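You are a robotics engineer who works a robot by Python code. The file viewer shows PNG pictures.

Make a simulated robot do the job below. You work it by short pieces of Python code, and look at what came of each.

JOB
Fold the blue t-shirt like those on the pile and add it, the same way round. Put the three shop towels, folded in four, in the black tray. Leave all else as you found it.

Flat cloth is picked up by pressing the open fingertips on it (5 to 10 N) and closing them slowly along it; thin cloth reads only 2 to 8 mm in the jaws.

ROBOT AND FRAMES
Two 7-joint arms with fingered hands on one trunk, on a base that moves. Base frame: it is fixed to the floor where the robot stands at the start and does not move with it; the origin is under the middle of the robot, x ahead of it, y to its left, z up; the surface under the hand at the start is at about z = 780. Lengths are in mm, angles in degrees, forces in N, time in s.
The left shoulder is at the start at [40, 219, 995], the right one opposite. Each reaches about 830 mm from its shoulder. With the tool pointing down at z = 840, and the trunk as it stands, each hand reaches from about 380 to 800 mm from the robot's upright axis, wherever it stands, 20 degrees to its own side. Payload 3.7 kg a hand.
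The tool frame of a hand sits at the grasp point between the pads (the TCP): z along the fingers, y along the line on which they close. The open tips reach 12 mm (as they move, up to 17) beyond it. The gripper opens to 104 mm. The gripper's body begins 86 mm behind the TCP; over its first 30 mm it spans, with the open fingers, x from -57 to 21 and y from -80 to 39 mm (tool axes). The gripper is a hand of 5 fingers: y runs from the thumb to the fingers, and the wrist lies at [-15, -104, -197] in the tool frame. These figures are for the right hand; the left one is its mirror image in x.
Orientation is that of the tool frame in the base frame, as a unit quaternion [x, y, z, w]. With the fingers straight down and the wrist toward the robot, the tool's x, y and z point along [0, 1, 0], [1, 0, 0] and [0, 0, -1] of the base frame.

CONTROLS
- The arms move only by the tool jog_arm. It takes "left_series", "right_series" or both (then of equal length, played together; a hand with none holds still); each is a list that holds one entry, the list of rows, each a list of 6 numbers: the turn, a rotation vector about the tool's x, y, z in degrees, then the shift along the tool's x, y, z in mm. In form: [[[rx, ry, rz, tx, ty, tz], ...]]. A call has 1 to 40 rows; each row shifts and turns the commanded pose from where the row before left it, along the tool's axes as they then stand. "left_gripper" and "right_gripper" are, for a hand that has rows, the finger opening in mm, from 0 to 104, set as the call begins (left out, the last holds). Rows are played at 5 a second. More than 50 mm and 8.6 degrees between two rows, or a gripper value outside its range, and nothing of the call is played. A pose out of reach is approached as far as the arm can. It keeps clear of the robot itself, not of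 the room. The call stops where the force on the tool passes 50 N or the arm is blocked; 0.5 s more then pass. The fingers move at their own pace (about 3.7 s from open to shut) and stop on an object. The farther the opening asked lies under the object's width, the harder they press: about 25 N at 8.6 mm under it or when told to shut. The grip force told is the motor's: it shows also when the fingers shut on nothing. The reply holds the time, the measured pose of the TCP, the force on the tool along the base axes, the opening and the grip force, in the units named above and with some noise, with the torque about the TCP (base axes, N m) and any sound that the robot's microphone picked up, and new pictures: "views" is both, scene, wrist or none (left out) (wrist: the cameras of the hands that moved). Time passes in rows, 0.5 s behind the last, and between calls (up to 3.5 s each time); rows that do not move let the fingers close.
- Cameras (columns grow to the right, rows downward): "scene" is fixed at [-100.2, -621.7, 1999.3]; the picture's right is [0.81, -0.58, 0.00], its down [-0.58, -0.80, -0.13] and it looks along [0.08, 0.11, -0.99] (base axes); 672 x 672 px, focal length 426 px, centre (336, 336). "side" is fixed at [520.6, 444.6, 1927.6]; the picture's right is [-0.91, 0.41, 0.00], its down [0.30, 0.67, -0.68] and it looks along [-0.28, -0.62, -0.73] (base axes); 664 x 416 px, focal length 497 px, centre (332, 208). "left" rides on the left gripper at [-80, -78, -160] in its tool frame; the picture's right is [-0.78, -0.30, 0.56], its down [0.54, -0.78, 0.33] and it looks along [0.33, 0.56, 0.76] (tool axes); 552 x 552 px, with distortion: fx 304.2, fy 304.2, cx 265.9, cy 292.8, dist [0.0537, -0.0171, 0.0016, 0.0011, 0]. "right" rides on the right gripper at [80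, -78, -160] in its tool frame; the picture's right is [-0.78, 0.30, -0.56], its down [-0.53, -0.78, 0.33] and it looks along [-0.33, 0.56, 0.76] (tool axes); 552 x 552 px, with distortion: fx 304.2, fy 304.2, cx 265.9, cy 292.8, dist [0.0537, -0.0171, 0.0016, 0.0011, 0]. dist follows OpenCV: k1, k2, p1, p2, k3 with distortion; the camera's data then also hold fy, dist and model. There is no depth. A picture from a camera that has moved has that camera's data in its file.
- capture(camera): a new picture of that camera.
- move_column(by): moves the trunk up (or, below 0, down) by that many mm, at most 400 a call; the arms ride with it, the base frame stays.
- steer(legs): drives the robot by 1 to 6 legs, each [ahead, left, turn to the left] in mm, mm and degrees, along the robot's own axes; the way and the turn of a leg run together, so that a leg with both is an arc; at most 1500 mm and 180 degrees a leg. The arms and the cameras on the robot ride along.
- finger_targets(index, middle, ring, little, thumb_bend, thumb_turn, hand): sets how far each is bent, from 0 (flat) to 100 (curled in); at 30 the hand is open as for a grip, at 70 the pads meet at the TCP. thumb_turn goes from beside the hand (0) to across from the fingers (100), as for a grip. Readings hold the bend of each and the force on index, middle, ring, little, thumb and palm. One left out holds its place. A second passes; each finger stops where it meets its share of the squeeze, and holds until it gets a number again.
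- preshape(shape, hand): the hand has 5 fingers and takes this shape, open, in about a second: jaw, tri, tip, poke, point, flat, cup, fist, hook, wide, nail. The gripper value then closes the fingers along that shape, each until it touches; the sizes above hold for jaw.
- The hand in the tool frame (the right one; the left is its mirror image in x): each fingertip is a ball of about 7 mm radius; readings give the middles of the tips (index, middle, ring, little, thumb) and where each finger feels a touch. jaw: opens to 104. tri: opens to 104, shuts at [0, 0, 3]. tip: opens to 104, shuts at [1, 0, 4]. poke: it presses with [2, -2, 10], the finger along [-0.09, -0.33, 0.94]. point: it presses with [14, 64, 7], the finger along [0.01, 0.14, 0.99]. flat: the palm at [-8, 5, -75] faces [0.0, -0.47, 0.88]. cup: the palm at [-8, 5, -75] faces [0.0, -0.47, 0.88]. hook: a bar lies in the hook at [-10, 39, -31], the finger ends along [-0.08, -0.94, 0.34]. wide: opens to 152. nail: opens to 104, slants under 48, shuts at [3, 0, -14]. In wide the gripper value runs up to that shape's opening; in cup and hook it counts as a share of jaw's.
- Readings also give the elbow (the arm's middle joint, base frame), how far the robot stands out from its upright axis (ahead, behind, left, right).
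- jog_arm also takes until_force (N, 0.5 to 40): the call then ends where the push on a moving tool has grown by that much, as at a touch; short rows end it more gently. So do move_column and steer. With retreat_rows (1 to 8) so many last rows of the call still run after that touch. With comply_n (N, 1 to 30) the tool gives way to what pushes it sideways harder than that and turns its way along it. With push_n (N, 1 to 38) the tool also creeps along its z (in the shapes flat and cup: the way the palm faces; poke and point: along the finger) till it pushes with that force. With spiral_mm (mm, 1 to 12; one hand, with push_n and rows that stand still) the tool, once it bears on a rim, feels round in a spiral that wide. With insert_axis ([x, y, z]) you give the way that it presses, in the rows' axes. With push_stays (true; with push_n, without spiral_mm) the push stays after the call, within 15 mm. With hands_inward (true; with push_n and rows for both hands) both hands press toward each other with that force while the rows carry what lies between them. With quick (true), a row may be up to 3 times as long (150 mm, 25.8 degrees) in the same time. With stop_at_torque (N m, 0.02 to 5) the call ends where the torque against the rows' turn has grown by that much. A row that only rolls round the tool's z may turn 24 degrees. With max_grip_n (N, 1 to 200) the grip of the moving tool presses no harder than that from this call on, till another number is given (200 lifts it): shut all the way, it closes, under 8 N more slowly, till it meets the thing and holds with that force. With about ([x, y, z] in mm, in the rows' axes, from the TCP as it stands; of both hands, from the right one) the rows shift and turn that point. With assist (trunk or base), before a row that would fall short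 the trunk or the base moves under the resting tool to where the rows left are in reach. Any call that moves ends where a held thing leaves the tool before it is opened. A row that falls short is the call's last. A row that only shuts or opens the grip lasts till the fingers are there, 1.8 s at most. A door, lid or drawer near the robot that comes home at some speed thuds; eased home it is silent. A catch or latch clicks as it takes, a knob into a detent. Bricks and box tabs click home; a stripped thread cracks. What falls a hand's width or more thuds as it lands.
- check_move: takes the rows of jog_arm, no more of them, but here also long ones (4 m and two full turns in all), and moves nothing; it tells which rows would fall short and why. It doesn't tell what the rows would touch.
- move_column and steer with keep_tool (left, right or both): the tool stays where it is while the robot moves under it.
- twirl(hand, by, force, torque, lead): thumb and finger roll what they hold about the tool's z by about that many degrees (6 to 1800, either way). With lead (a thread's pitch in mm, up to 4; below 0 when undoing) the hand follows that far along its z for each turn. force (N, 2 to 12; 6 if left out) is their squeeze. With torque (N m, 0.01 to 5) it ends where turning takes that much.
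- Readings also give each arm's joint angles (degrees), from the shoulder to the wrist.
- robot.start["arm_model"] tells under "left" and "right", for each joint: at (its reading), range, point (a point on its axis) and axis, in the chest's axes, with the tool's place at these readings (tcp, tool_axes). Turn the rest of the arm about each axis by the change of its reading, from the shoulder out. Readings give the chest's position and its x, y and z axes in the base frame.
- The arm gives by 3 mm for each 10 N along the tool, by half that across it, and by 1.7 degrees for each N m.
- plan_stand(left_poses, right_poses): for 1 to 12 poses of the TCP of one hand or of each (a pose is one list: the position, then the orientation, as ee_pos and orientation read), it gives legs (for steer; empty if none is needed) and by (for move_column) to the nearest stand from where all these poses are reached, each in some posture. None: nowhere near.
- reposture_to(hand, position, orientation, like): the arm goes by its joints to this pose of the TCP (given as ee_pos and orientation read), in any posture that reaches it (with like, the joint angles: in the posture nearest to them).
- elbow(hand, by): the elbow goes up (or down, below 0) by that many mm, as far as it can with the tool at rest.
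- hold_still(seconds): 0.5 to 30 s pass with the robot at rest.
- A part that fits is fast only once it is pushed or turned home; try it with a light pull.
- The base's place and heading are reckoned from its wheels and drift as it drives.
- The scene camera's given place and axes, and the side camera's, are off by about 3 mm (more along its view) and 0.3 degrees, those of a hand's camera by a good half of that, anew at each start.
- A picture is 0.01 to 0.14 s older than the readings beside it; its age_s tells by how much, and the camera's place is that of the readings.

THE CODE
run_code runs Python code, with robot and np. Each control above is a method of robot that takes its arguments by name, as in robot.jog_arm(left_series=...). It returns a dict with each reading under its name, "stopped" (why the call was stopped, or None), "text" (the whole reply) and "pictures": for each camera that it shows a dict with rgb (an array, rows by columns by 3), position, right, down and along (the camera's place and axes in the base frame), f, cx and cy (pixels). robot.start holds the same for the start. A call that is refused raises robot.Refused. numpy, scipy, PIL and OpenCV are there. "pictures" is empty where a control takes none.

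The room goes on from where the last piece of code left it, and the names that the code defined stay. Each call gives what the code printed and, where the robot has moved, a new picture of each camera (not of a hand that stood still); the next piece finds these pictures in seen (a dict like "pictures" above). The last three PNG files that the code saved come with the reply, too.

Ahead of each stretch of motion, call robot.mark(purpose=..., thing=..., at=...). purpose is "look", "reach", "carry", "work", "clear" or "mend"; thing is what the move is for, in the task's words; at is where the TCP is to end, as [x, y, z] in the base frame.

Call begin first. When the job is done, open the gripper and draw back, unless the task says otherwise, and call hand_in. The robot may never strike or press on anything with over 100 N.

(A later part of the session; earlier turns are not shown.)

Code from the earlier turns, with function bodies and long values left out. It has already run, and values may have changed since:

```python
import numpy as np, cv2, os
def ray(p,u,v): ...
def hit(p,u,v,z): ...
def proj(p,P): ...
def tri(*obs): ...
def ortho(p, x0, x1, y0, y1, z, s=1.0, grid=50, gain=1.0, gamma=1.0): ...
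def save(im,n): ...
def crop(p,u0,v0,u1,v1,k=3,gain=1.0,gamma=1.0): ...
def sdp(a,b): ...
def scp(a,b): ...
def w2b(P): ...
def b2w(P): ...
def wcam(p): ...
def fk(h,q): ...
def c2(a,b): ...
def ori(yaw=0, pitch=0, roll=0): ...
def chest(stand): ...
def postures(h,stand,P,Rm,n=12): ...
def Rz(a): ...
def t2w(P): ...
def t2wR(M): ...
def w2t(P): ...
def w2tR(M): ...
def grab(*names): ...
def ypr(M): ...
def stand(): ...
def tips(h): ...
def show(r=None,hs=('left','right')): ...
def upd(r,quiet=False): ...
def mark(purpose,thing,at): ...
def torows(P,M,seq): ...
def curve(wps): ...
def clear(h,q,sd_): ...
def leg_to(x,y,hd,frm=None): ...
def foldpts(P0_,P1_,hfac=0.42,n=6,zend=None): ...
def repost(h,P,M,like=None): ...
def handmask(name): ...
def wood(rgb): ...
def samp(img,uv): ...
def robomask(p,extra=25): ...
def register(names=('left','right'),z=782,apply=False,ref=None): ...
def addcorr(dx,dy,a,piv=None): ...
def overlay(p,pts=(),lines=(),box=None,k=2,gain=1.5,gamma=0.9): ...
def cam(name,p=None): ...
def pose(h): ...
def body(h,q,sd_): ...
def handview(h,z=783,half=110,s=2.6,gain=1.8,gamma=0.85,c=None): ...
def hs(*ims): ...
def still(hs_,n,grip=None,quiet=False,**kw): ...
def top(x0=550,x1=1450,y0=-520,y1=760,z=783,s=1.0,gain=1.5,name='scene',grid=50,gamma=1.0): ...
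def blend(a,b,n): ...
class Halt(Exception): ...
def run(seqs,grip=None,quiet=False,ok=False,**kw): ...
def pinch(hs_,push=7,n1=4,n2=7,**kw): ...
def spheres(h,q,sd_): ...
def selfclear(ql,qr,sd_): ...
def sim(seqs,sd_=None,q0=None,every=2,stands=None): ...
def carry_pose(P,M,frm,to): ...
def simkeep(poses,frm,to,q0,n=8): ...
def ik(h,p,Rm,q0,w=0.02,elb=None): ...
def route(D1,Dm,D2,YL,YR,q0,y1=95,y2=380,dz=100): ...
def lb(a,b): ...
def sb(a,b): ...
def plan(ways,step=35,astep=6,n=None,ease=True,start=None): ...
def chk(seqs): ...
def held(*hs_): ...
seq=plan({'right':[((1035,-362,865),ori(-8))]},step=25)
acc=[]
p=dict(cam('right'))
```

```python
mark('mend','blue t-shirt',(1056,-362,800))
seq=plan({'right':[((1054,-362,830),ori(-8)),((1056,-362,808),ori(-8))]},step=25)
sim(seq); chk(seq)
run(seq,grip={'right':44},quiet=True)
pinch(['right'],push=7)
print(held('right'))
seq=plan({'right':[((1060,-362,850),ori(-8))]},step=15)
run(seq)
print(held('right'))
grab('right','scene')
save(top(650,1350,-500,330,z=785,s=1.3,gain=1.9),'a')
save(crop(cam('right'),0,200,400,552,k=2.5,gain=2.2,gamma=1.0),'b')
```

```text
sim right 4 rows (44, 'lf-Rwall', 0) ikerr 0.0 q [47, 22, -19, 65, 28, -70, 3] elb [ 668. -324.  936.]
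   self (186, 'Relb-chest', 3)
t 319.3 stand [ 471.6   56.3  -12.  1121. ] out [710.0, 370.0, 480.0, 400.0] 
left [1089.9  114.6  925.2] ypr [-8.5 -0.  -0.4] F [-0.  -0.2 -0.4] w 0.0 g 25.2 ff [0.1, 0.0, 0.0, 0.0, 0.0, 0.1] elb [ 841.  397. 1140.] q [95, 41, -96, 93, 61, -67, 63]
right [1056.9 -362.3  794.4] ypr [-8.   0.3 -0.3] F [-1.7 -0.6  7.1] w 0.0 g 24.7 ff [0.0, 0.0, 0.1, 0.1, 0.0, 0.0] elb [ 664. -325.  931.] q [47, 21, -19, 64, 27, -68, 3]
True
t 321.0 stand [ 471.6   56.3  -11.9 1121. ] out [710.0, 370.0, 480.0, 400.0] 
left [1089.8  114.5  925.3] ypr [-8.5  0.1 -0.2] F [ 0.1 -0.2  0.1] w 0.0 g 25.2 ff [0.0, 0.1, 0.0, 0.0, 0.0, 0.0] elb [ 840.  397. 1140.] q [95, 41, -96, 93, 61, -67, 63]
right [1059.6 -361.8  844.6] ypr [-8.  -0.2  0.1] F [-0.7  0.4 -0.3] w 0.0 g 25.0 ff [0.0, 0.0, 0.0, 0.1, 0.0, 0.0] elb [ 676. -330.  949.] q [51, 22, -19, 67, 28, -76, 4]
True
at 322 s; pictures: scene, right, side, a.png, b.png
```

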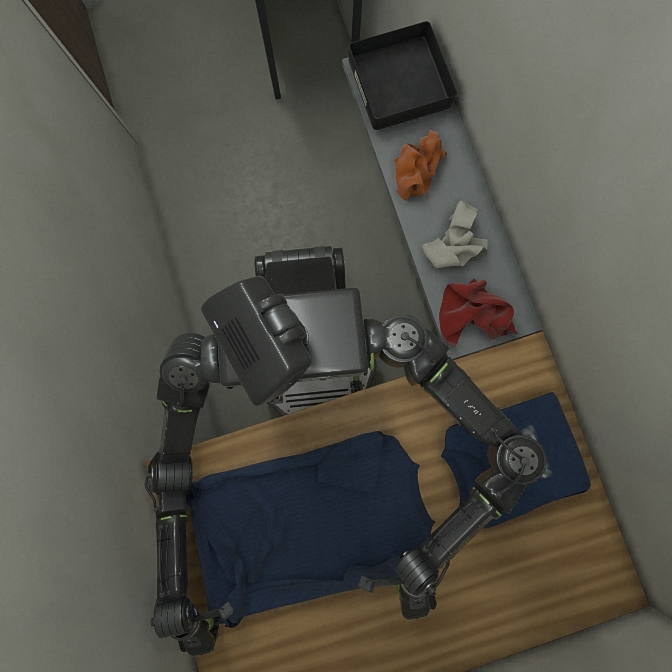

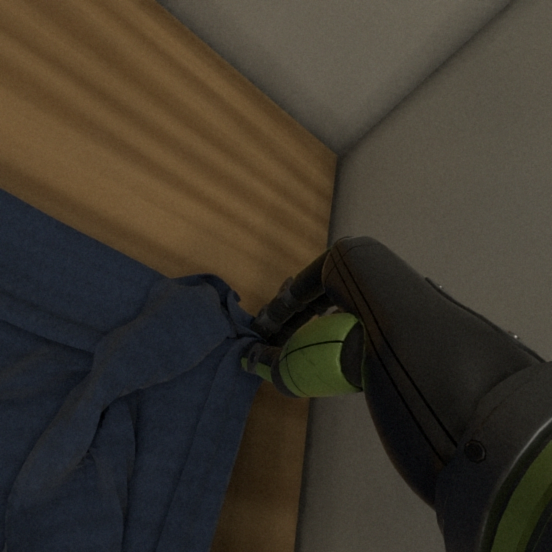

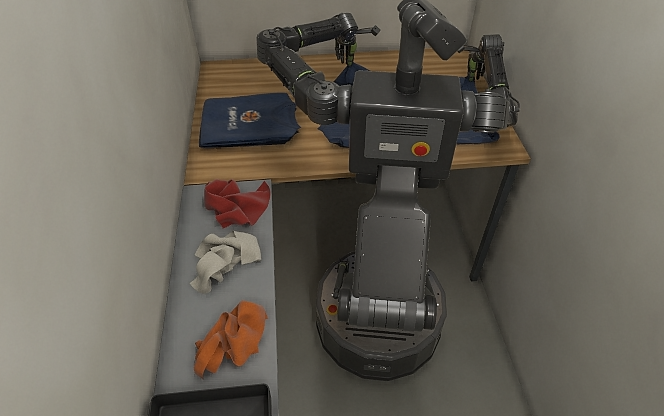

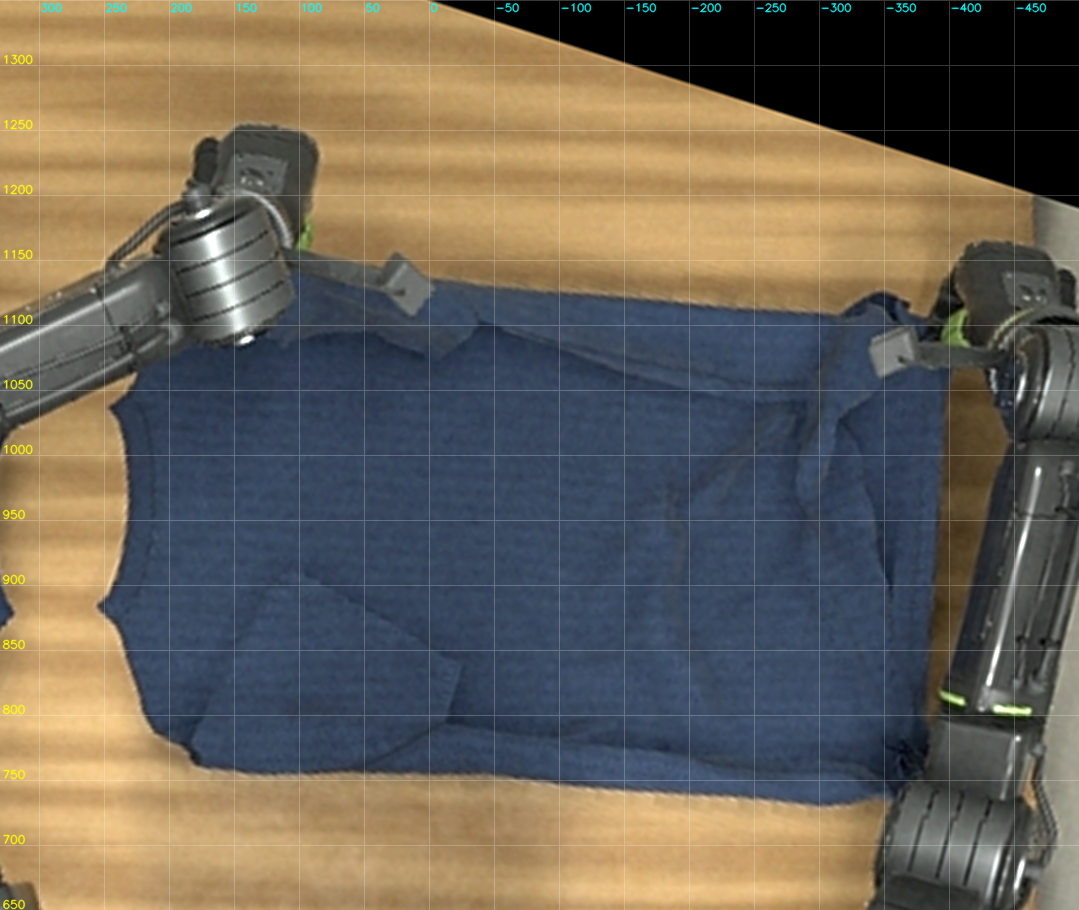

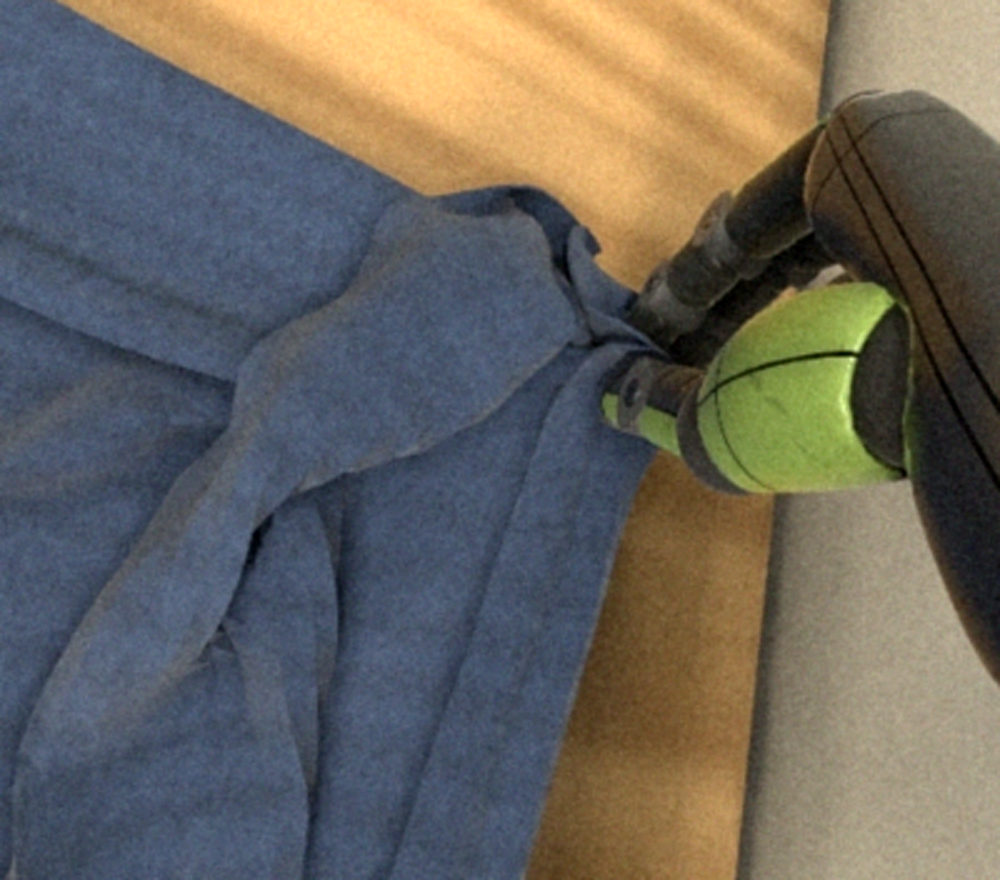

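```python
mark('mend','blue t-shirt',(1075,-350,960))
seq=plan({'right':[((1075,-352,960),ori(-8))],'left':[((1110,175,965),ori(-8))]},step=18)
sim(seq); chk(seq)
run(seq)
print(held('right'),held('left'))
grab('right','scene','left')
save(top(650,1350,-500,330,z=785,s=1.3,gain=1.9),'a')
save(crop(cam('right'),0,200,400,552,k=2.5,gain=2.2,gamma=1.0),'b')
```

```text
sim right 9 rows (45, 'lf-Rwall', 0) ikerr 0.0 q [65, 21, -19, 64, 29, -86, 4] elb [ 717. -325. 1012.]
sim left 9 rows (202, 'palm-table', 0) ikerr 0.0 q [98, 47, -94, 90, 67, -67, 52] elb [ 826.  430. 1152.]
   self (194, 'Relb-chest', 0)
t 325.0 stand [ 471.6   56.3  -11.9 1121. ] out [720.0, 370.0, 510.0, 390.0] 
left [1109.9  176.4  964.9] ypr [-7.6  0.1  0.2] F [-0.1 -0.9 -0.2] w 0.0 g 25.7 ff [0.0, 0.1, 0.0, 0.0, 0.0, 0.1] elb [ 821.  429. 1151.] q [98, 48, -93, 91, 66, -68, 52]
right [1075.2 -351.   960.6] ypr [-8.  -0.2 -0.1] F [-0.6  1.  -1.2] w 0.0 g 25.1 ff [0.0, 0.1, 0.0, 0.0, 0.0, 0.1] elb [ 716. -328. 1011.] q [65, 20, -19, 65, 28, -87, 5]
True True
at 326 s; pictures: scene, right, left, side, a.png, b.png
```

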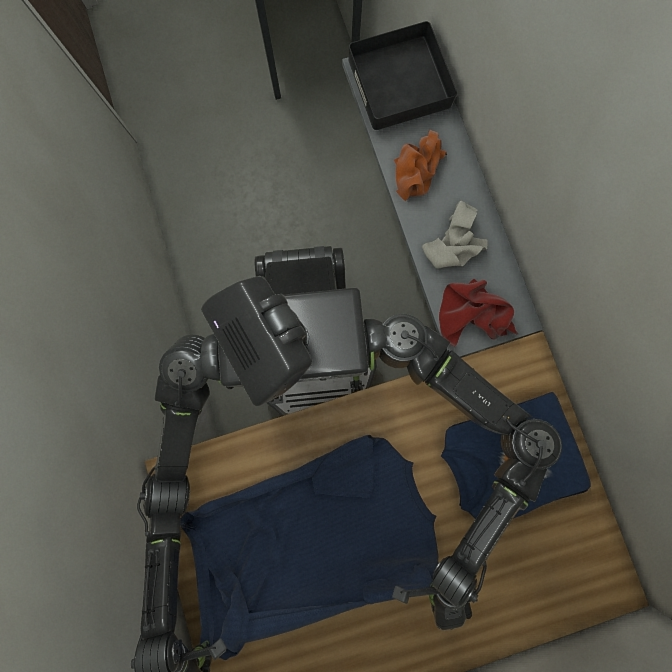

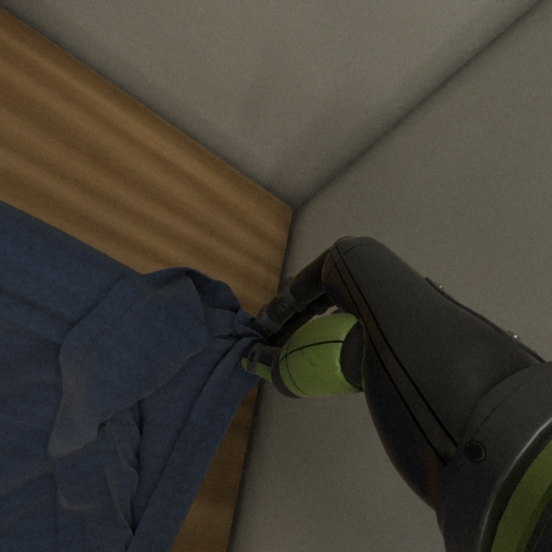

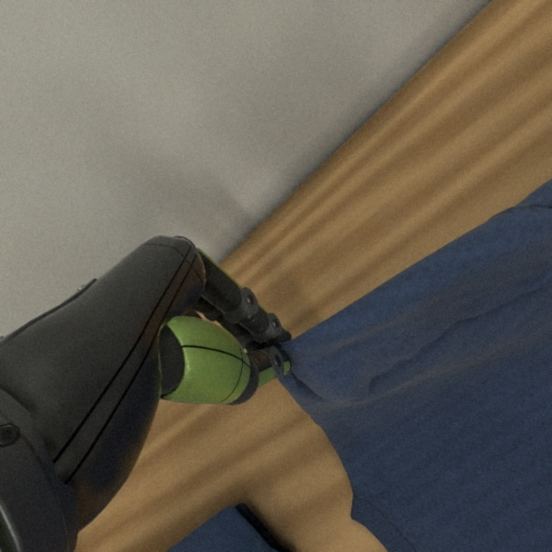

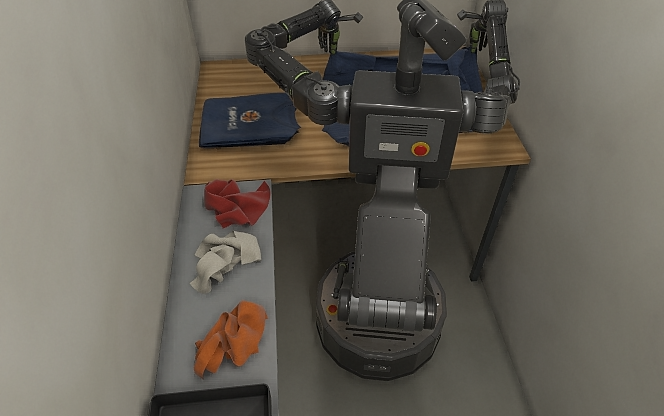

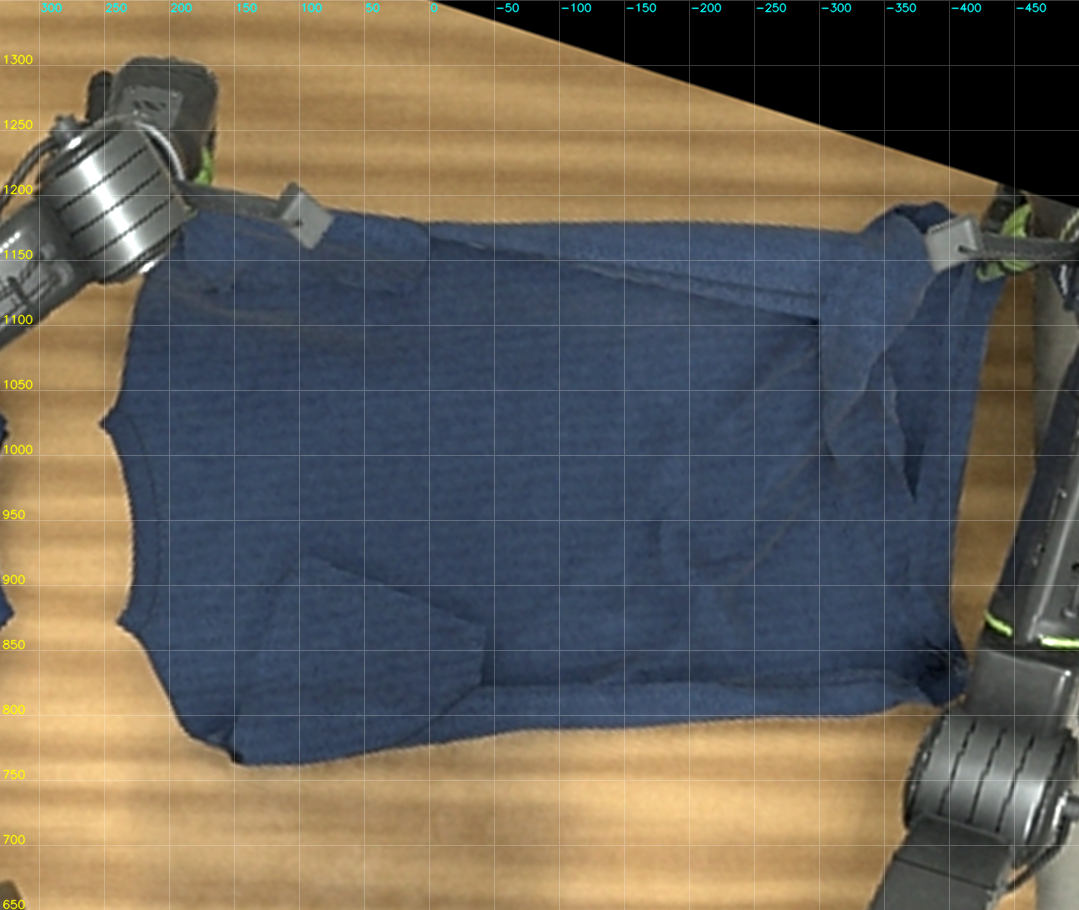

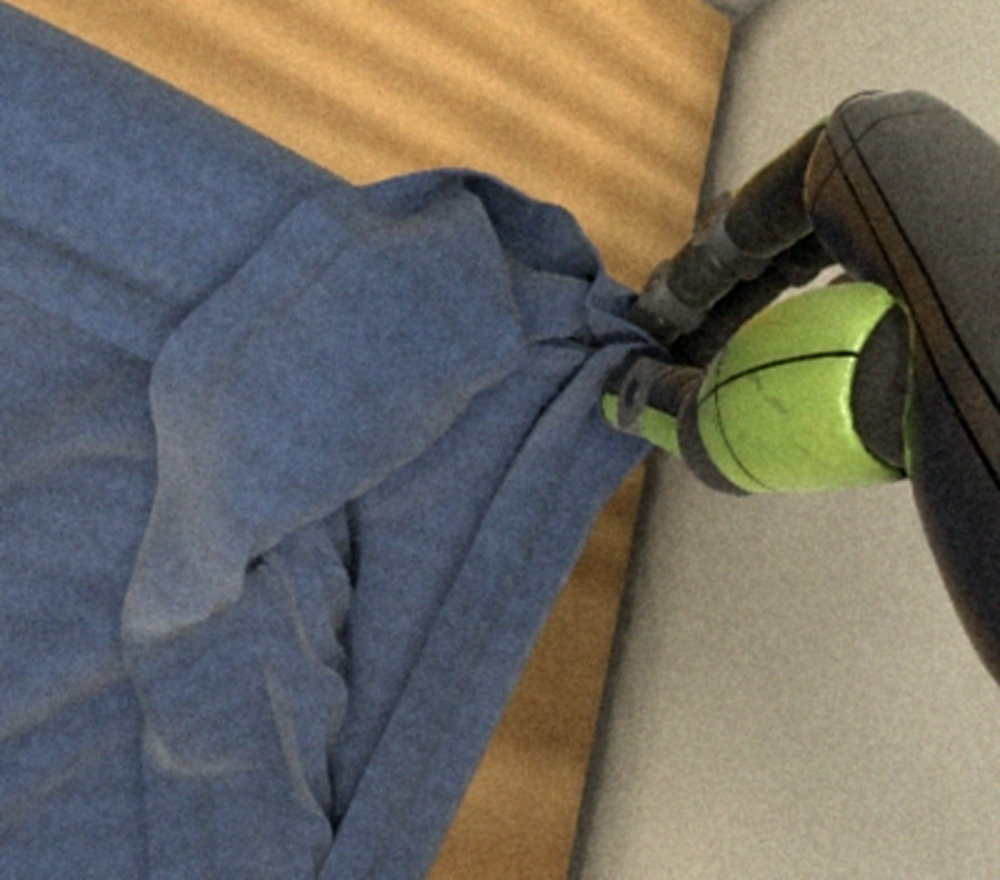

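```python
am=robot.start['arm_model']
for h in ['right']:
    print([ (j['range']) for j in am[h]['joints']] if 'joints' in am[h] else am[h])
pr=cam('right'); ps=cam('scene')
def z2r(u,v): return (u/2.5, 200+v/2.5)
def o2s(c,r):
    P=np.array([1350-r/1.3,330-c/1.3,785.]); return proj(ps,P)
for a,b in [((128,630),(828,455)),((158,355),(818,325)),((470,172),(915,205)),((330,810),(915,498))]:
    try:
        print(tri((pr,*z2r(*a)),(ps,*np.ravel(o2s(*b))[:2])))
    except Exception as e: print('err',e)
save(ortho(ps,760,1240,-470,-200,800,s=2.2,grid=50,gain=2.4),'a')
for yaw in (-40,-60,-80,-95):
    seq=plan({'right':[((1060,-300,870),ori(yaw/2)),((1040,-300,805),ori(yaw))]})
    sim(seq)
```

```text
{'at': [55.62, 113.63, -24.35, 108.09, 110.4, -79.4, 7.47], 'range': [[-66.0, 170.0], [-23.0, 147.0], [-147.0, 147.0], [2.0, 144.0], [-164.0, 164.0], [-115.0, 115.0], [-172.0, 172.0]], 'point': [[39.7, -148.5, 0.9], [39.7, -217.0, 1.1], [8.2, -304.1, 22.8], [-48.8, -510.7, 84.2], [33.3, -517.1, 133.3], [210.1, -491.6, 221.3], [243.3, -491.5, 177.4]], 'axis': [[0.0, -1.0, 0.0022], [-0.5643, -0.0018, -0.8255], [-0.3309, -0.9157, 0.2282], [-0.4563, 0.3669, 0.8106], [0.8879, 0.1283, 0.4417], [0.1046, -0.9915, 0.0777], [0.6036, 0.0012, -0.7973]], 'slides': [False, False, False, False, False, False, False], 'tcp': [314.9, -476.3, 24.3], 'tool_axes': [[-0.0011, 1.0, 0.0008], [1.0, 0.0011, 0.0022], [0.0022, 0.0008, -1.0]]}
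(array([ 991.4, -283.2,  831.8]), [10.1, 10.1])
(array([1048.7, -253. ,  923. ]), [3.2, 3.2])
(array([1085. , -286. , 1003.7]), [4.7, 4.7])
(array([ 959.1, -357.5,  814.1]), [4.8, 4.8])
sim right 9 rows (59, 'elb-table', 8) ikerr 0.0 q [43, 13, -24, 76, 1, -86, 44] elb [ 674. -275.  909.]
   self (153, 'Relb-chest', 8)
sim right 11 rows (63, 'lf-Rwall', 0) ikerr 0.0 q [48, 10, -28, 69, -6, -94, 64] elb [ 696. -260.  925.]
   self (153, 'Relb-chest', 10)
sim right 15 rows (60, 'lf-Rwall', 0) ikerr 0.0 q [56, 9, -37, 57, -2, -101, 86] elb [ 723. -255.  959.]
   self (161, 'Relb-chest', 10)
sim right 18 rows (59, 'lf-Rwall', 0) ikerr 0.0 q [68, 9, -62, 43, 23, -102, 108] elb [ 749. -260. 1014.]
   self (166, 'Relb-chest', 10)
at 326 s; pictures: a.png
```

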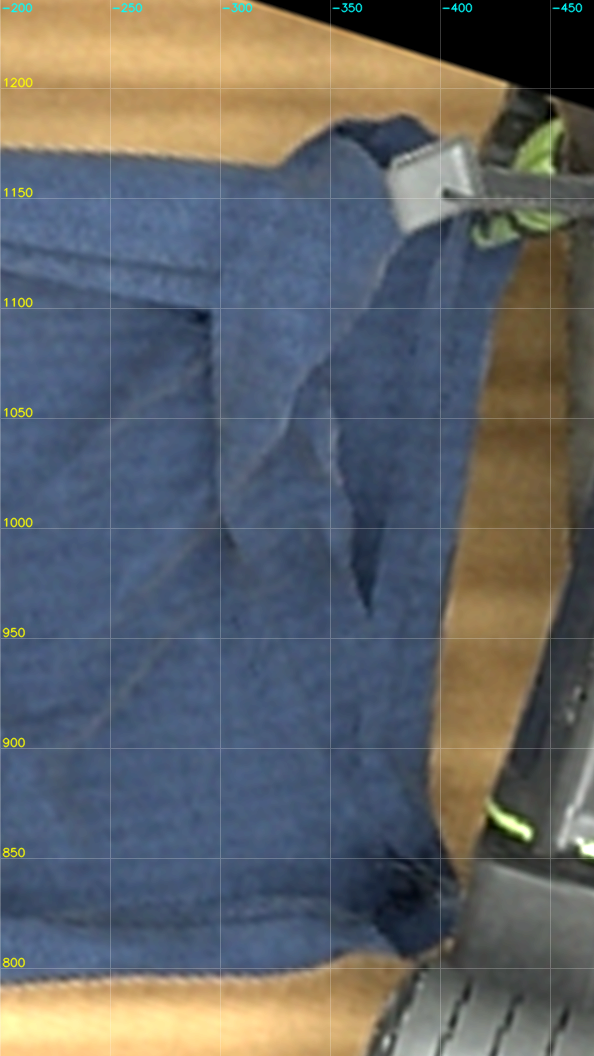

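```python
mark('mend','blue t-shirt',(1100,-368,806))
seq=plan({'right':[((1088,-366,890),ori(-8)),((1100,-368,806),ori(-8))],'left':[((1108,205,950),ori(-8)),((1105,210,935),ori(-8))]},step=22)
sim(seq); chk(seq)
run(seq)
still(['right'],4,grip={'right':26},quiet=True)
mark('mend','blue t-shirt',(1050,-325,880))
seq=plan({'right':[((1098,-366,850),ori(-8)),((1070,-345,885),ori(-35)),((1045,-325,885),ori(-70))]},step=25)
sim(seq); chk(seq)
run(seq,grip={'right':36})
acc=[]
for i in range(3):
    grab('right'); acc.append(cam('right')['rgb'].astype(float))
p=dict(cam('right')); p['rgb']=np.mean(acc,0).astype(np.uint8)
save(top(650,1350,-500,330,z=785,s=1.3,gain=1.9),'a')
save(crop(p,0,130,422,552,k=2.5,gain=2.4,gamma=1.0),'b')
save(ortho(p,900,1200,-430,-200,795,s=3.2,grid=20,gain=2.4),'c')
```

```text
sim right 10 rows (39, 'lf-Rwall', 6) ikerr 0.0 q [58, 17, -20, 45, 28, -62, -3] elb [ 710. -304.  974.]
sim left 10 rows (207, 'elb-Lwall', 8) ikerr 0.0 q [95, 52, -94, 93, 65, -64, 51] elb [ 810.  455. 1136.]
   self (193, 'Relb-chest', 9)
t 328.1 stand [ 471.6   56.3  -11.9 1120.9] out [750.0, 370.0, 530.0, 370.0] 
left [1104.8  207.6  934.7] ypr [-8.2  0.1 -0.2] F [ 0.3 -3.9 -0.7] w 0.0 g 25.2 ff [0.0, 0.0, 0.1, 0.0, 0.0, 0.0] elb [ 805.  454. 1138.] q [95, 53, -95, 93, 65, -63, 51]
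right [1100.5 -367.1  805. ] ypr [-7.9  0.1  0.1] F [-0.6  4.1  0.5] w 0.0 g 25.0 ff [0.0, 0.0, 0.1, 0.0, 0.0, 0.0] elb [ 707. -308.  971.] q [57, 17, -20, 46, 27, -63, -2]
sim right 15 rows (38, 'lf-Rwall', 0) ikerr 0.0 q [57, 8, -23, 65, -10, -104, 64] elb [ 727. -257.  967.]
   self (172, 'Relb-chest', 12)
t 333.5 stand [ 471.6   56.3  -11.9 1120.9] out [680.0, 370.0, 530.0, 320.0] 
left [1105.2  209.5  934.6] ypr [-8.2  0.  -0.1] F [ 0.2 -0.3  0.2] w 0.0 g 24.6 ff [0.0, 0.0, 0.0, 0.0, 0.1, 0.0] elb [ 805.  454. 1138.] q [95, 53, -95, 93, 65, -63, 50]
right [1045.3 -324.5  884.8] ypr [-69.9   0.    0.2] F [-0.6  0.1 -0.1] w 36.6 g 0.0 ff [0.0, 0.1, 0.1, 0.1, 0.1, 0.0] elb [ 726. -257.  965.] q [57, 7, -23, 66, -12, -104, 64]
at 333 s; pictures: scene, right, left, side, a.png, b.png, c.png
```

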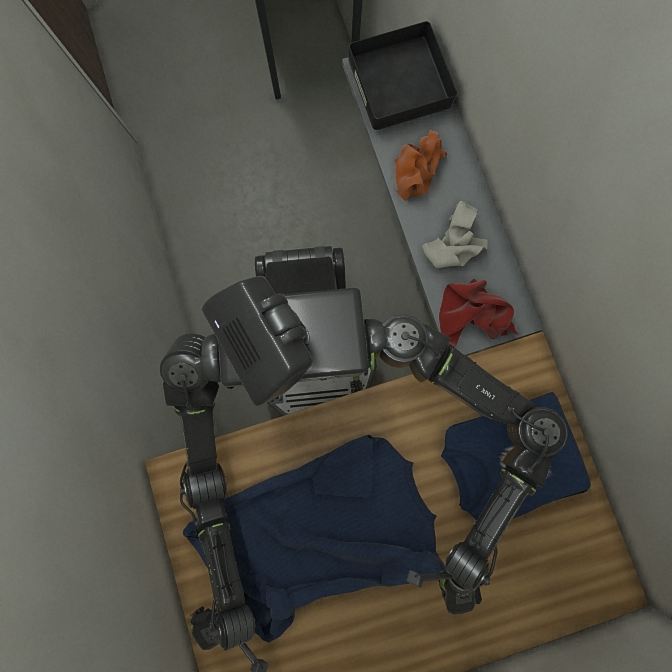

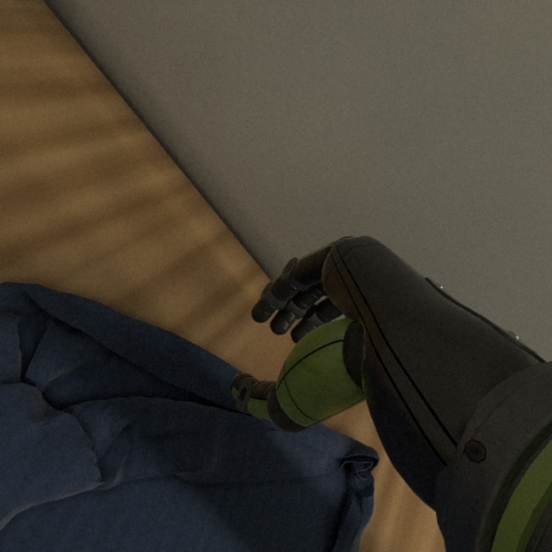

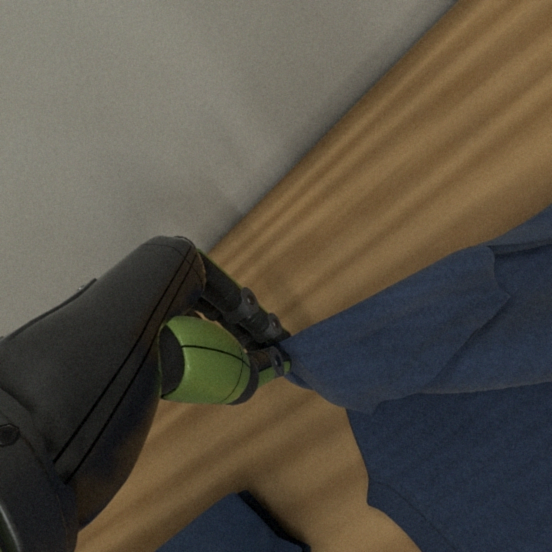

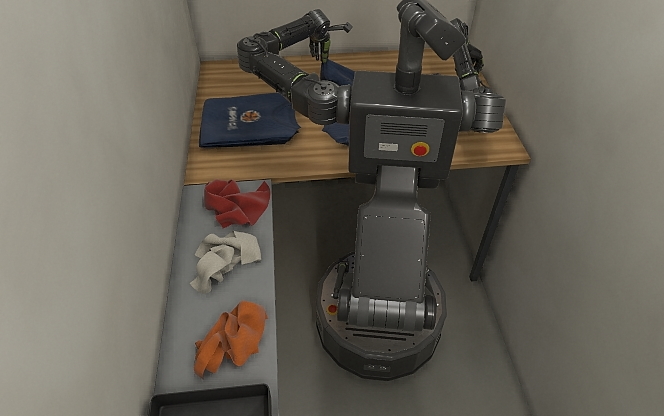

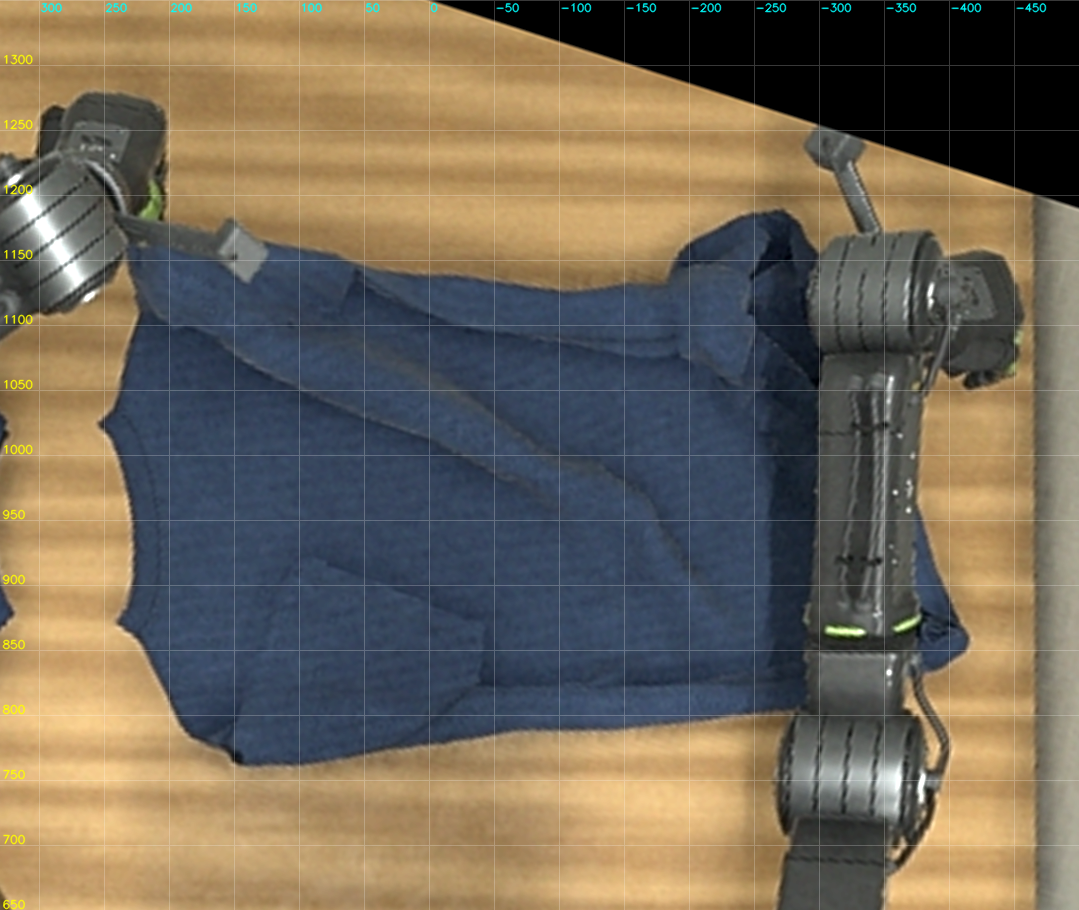

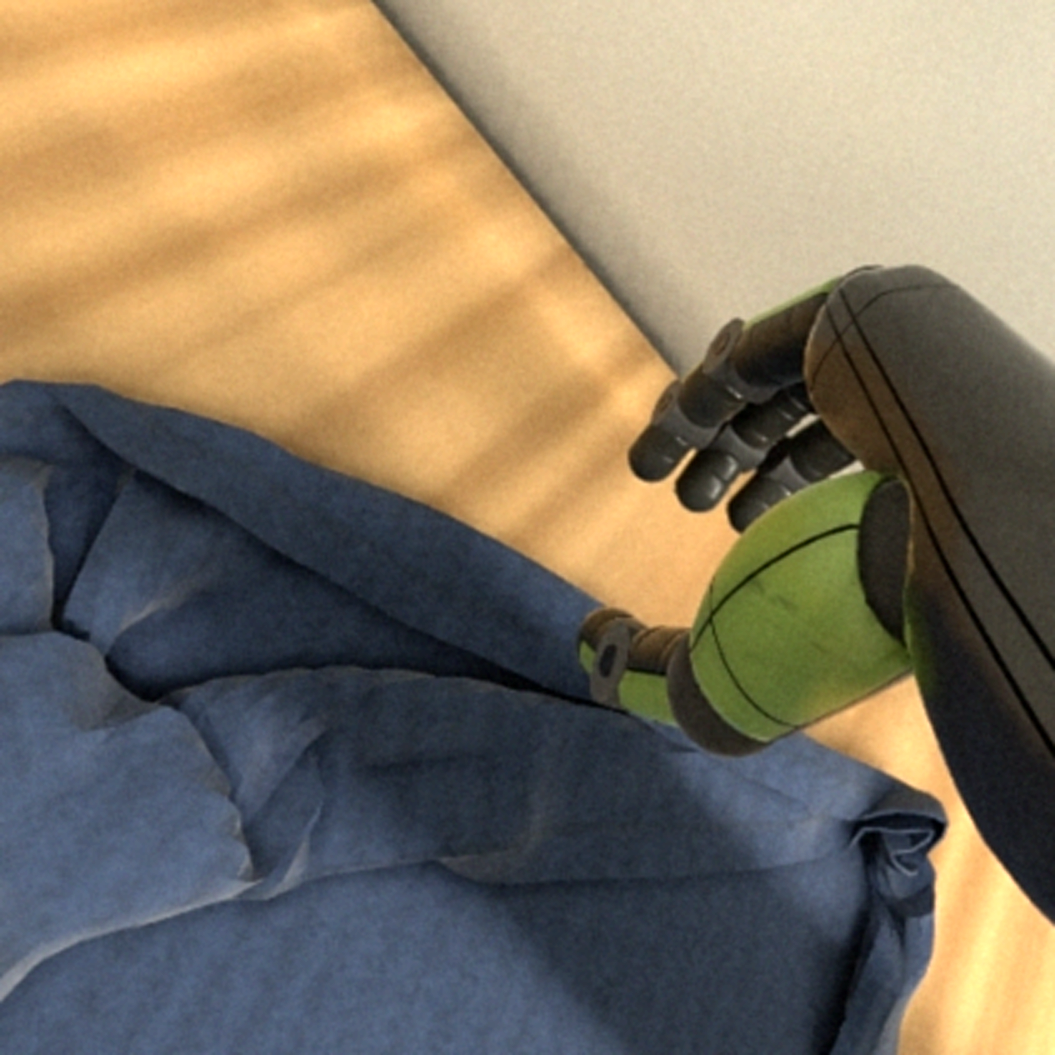

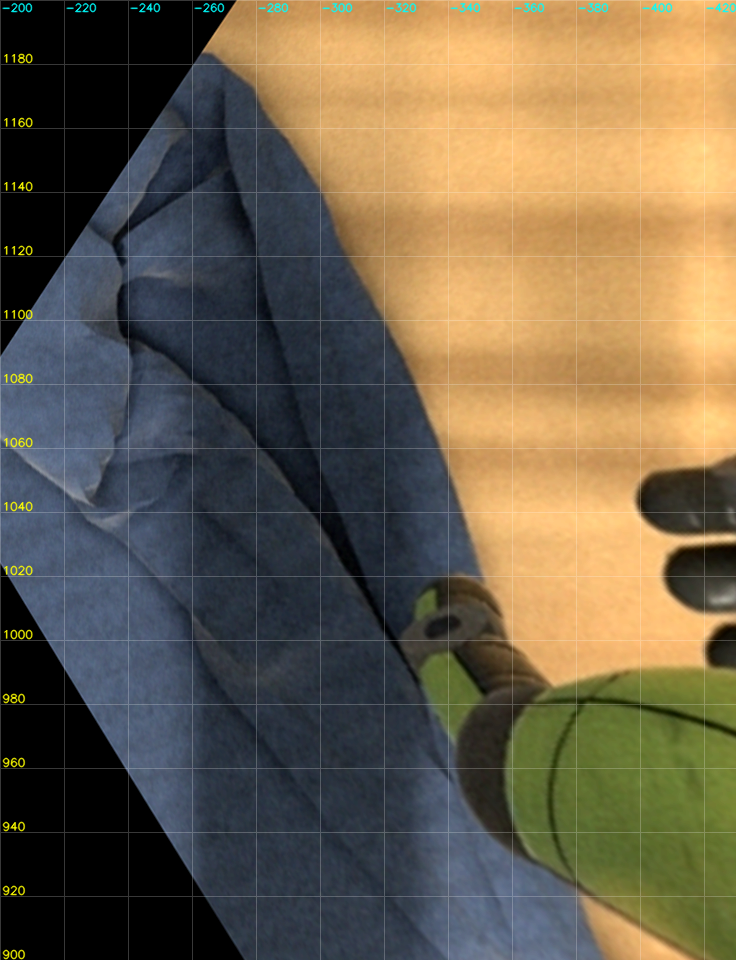

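```python
mark('mend','blue t-shirt',(1085,-205,870))
seq=plan({'right':[((1085,-205,872),ori(-62))]},step=30)
sim(seq); chk(seq)
run(seq)
def avg(name,n=3):
    acc=[]
    for i in range(n):
        grab(name); acc.append(cam(name)['rgb'].astype(float))
    p=dict(cam(name)); p['rgb']=np.mean(acc,0).astype(np.uint8); return p
p=avg('right')
save(top(650,1350,-500,330,z=785,s=1.3,gain=1.9),'a')
save(crop(p,0,130,422,552,k=2.5,gain=2.4,gamma=1.0),'b')
save(ortho(p,940,1220,-360,-120,797,s=3.4,grid=20,gain=2.4),'c')
```

```text
sim right 6 rows (96, 'lf-Rwall', 0) ikerr 0.0 q [74, 7, -66, 54, 27, -97, 87] elb [ 762. -248. 1042.]
   self (172, 'Relb-chest', 0)
t 335.8 stand [ 471.6   56.3  -11.9 1120.7] out [700.0, 370.0, 530.0, 280.0] 
left [1105.2  209.6  934.6] ypr [-8.2  0.  -0.1] F [ 0.1 -0.3  0.1] w 0.0 g 25.0 ff [0.1, 0.1, 0.0, 0.0, 0.0, 0.0] elb [ 805.  454. 1138.] q [95, 53, -95, 93, 65, -63, 50]
right [1084.8 -205.3  872. ] ypr [-62.   -0.1  -0.2] F [-0.5 -0.1 -0.1] w 36.6 g 0.1 ff [0.0, 0.0, 0.0, 0.1, 0.0, 0.0] elb [ 751. -206.  992.] q [63, -2, -36, 54, -5, -100, 72]
at 336 s; pictures: scene, right, side, a.png, b.png, c.png
```

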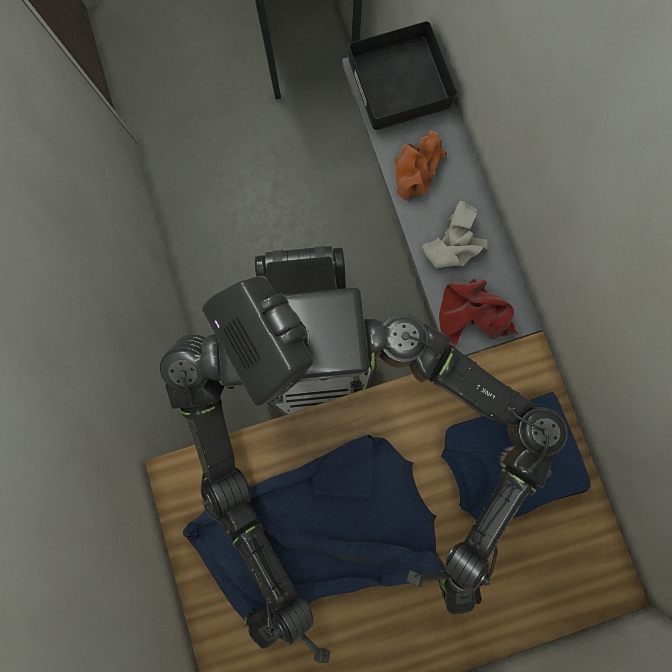

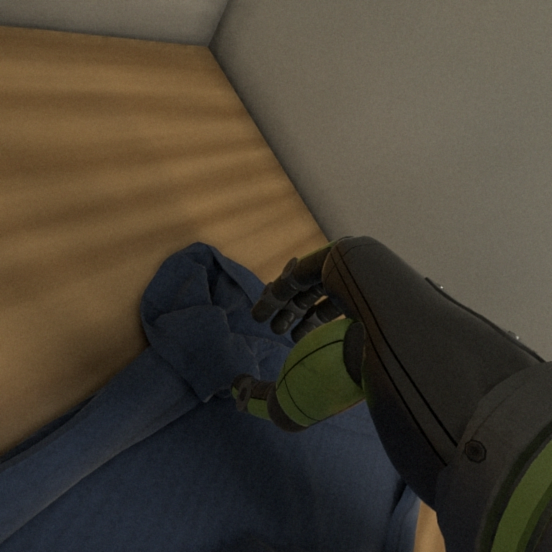

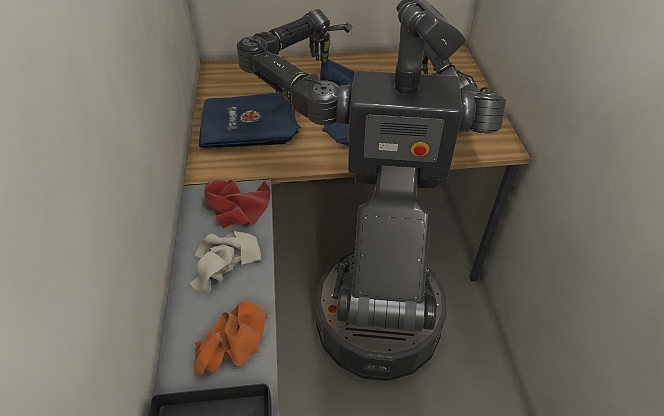

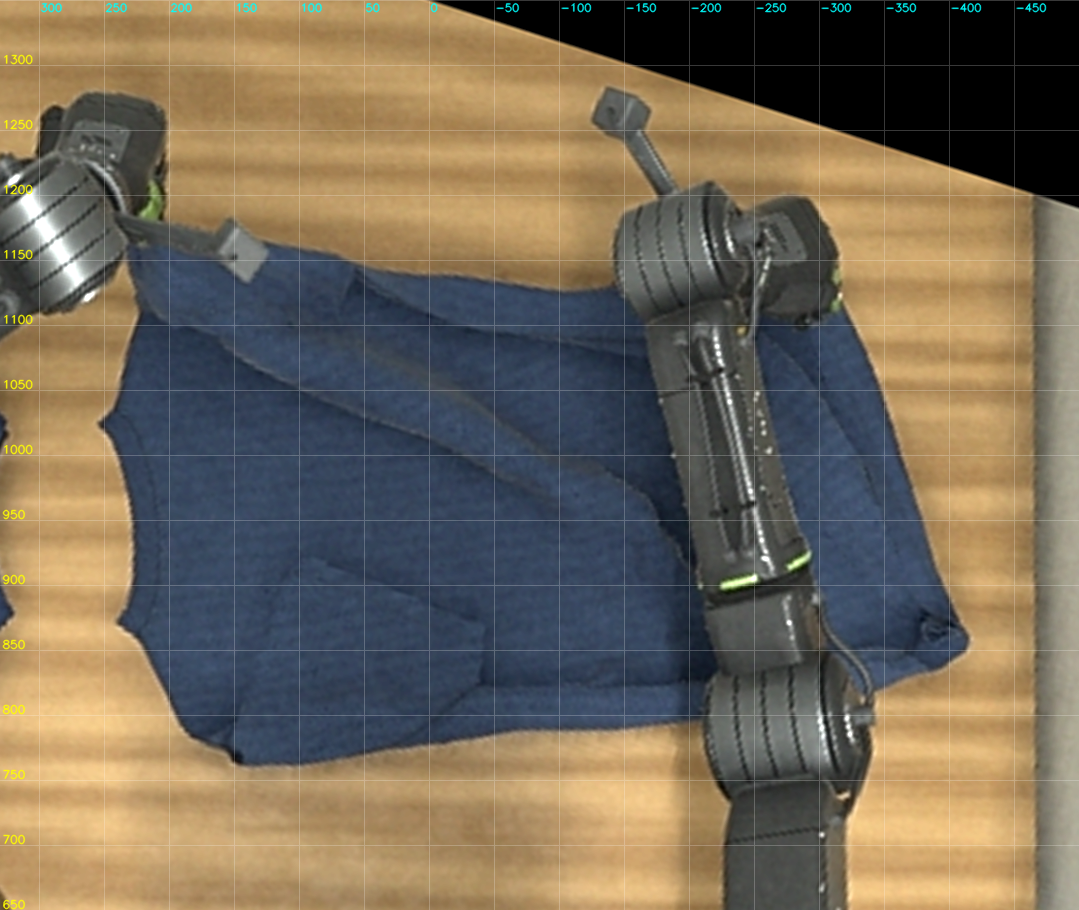

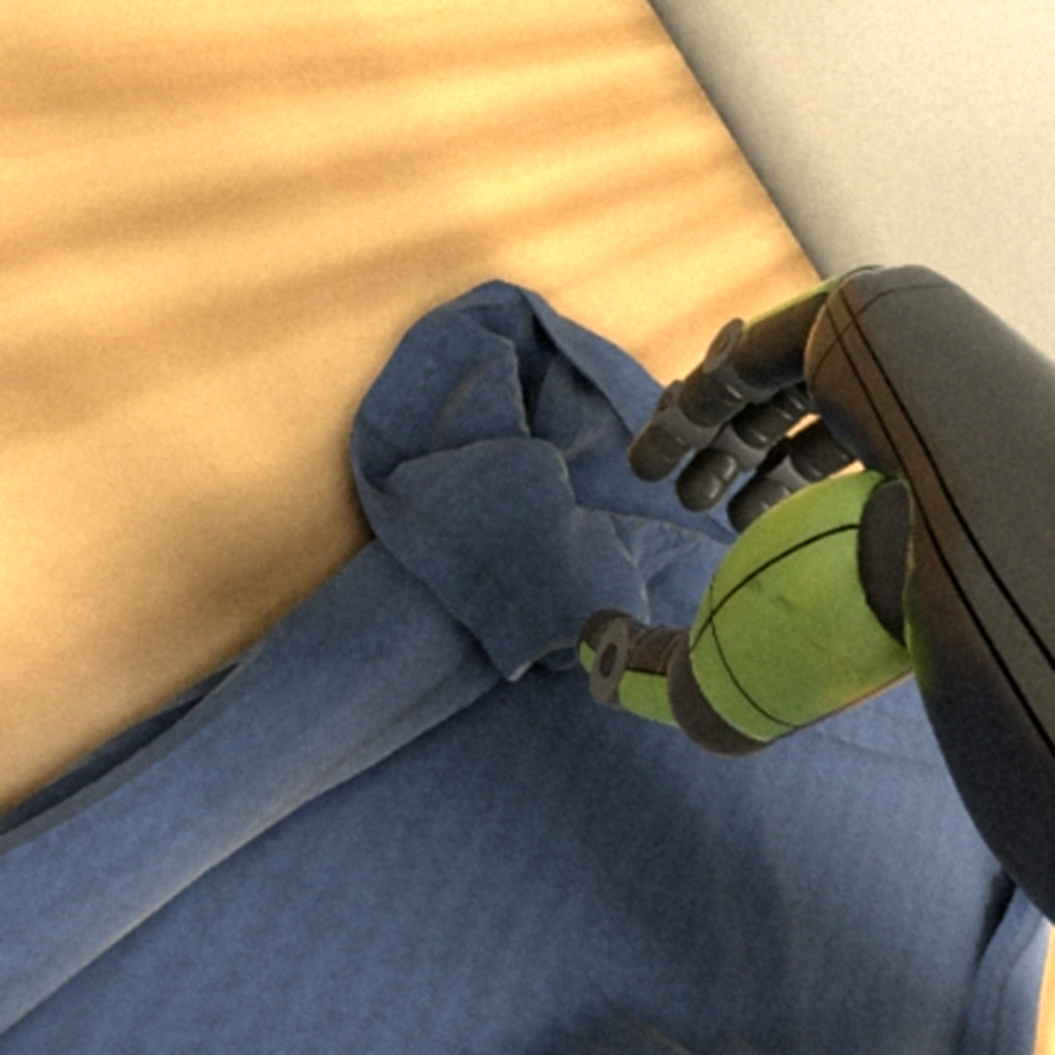

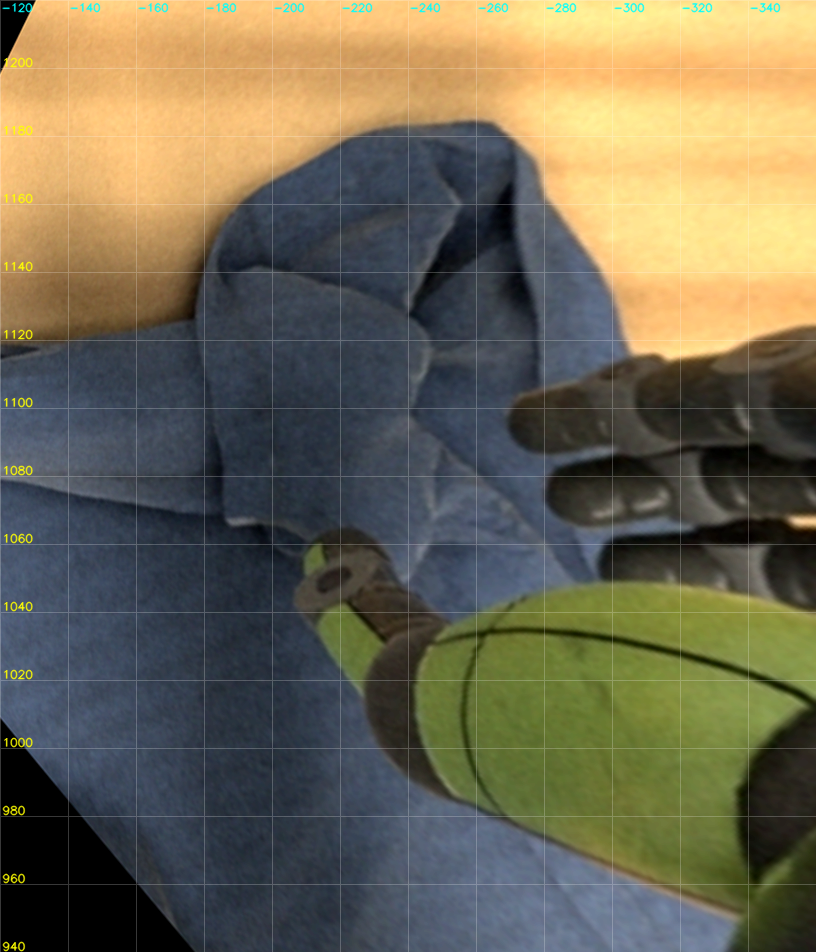

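```python
mark('mend','blue t-shirt',(1089,-199,804))
seq=plan({'right':[((1089,-199,830),ori(-62)),((1089,-199,804),ori(-62))]},step=18)
sim(seq); chk(seq)
run(seq)
p=avg('right')
save(crop(p,80,200,400,520,k=3,gain=2.4,gamma=1.0),'a')
```

```text
sim right 6 rows (78, 'palm-table', 5) ikerr 0.0 q [72, 5, -76, 46, 31, -87, 92] elb [ 761. -233. 1027.]
   self (183, 'Lcam-Rwr', 0)
t 337.4 stand [ 471.6   56.3  -11.9 1120.7] out [700.0, 370.0, 530.0, 280.0] 
left [1105.1  209.7  934.7] ypr [-8.2  0.  -0.1] F [ 0.1 -0.4  0.2] w 0.0 g 25.8 ff [0.0, 0.0, 0.1, 0.0, 0.1, 0.0] elb [ 805.  454. 1138.] q [95, 53, -95, 93, 65, -63, 50]
right [1089.8 -198.8  804.4] ypr [-61.8   0.    0.3] F [-0.4  0.2  0.6] w 36.6 g 0.1 ff [0.0, 0.0, 0.0, 0.0, 0.0, 0.0] elb [ 747. -208.  983.] q [62, -1, -47, 47, 3, -91, 81]
at 337 s; pictures: scene, right, side, a.png
```

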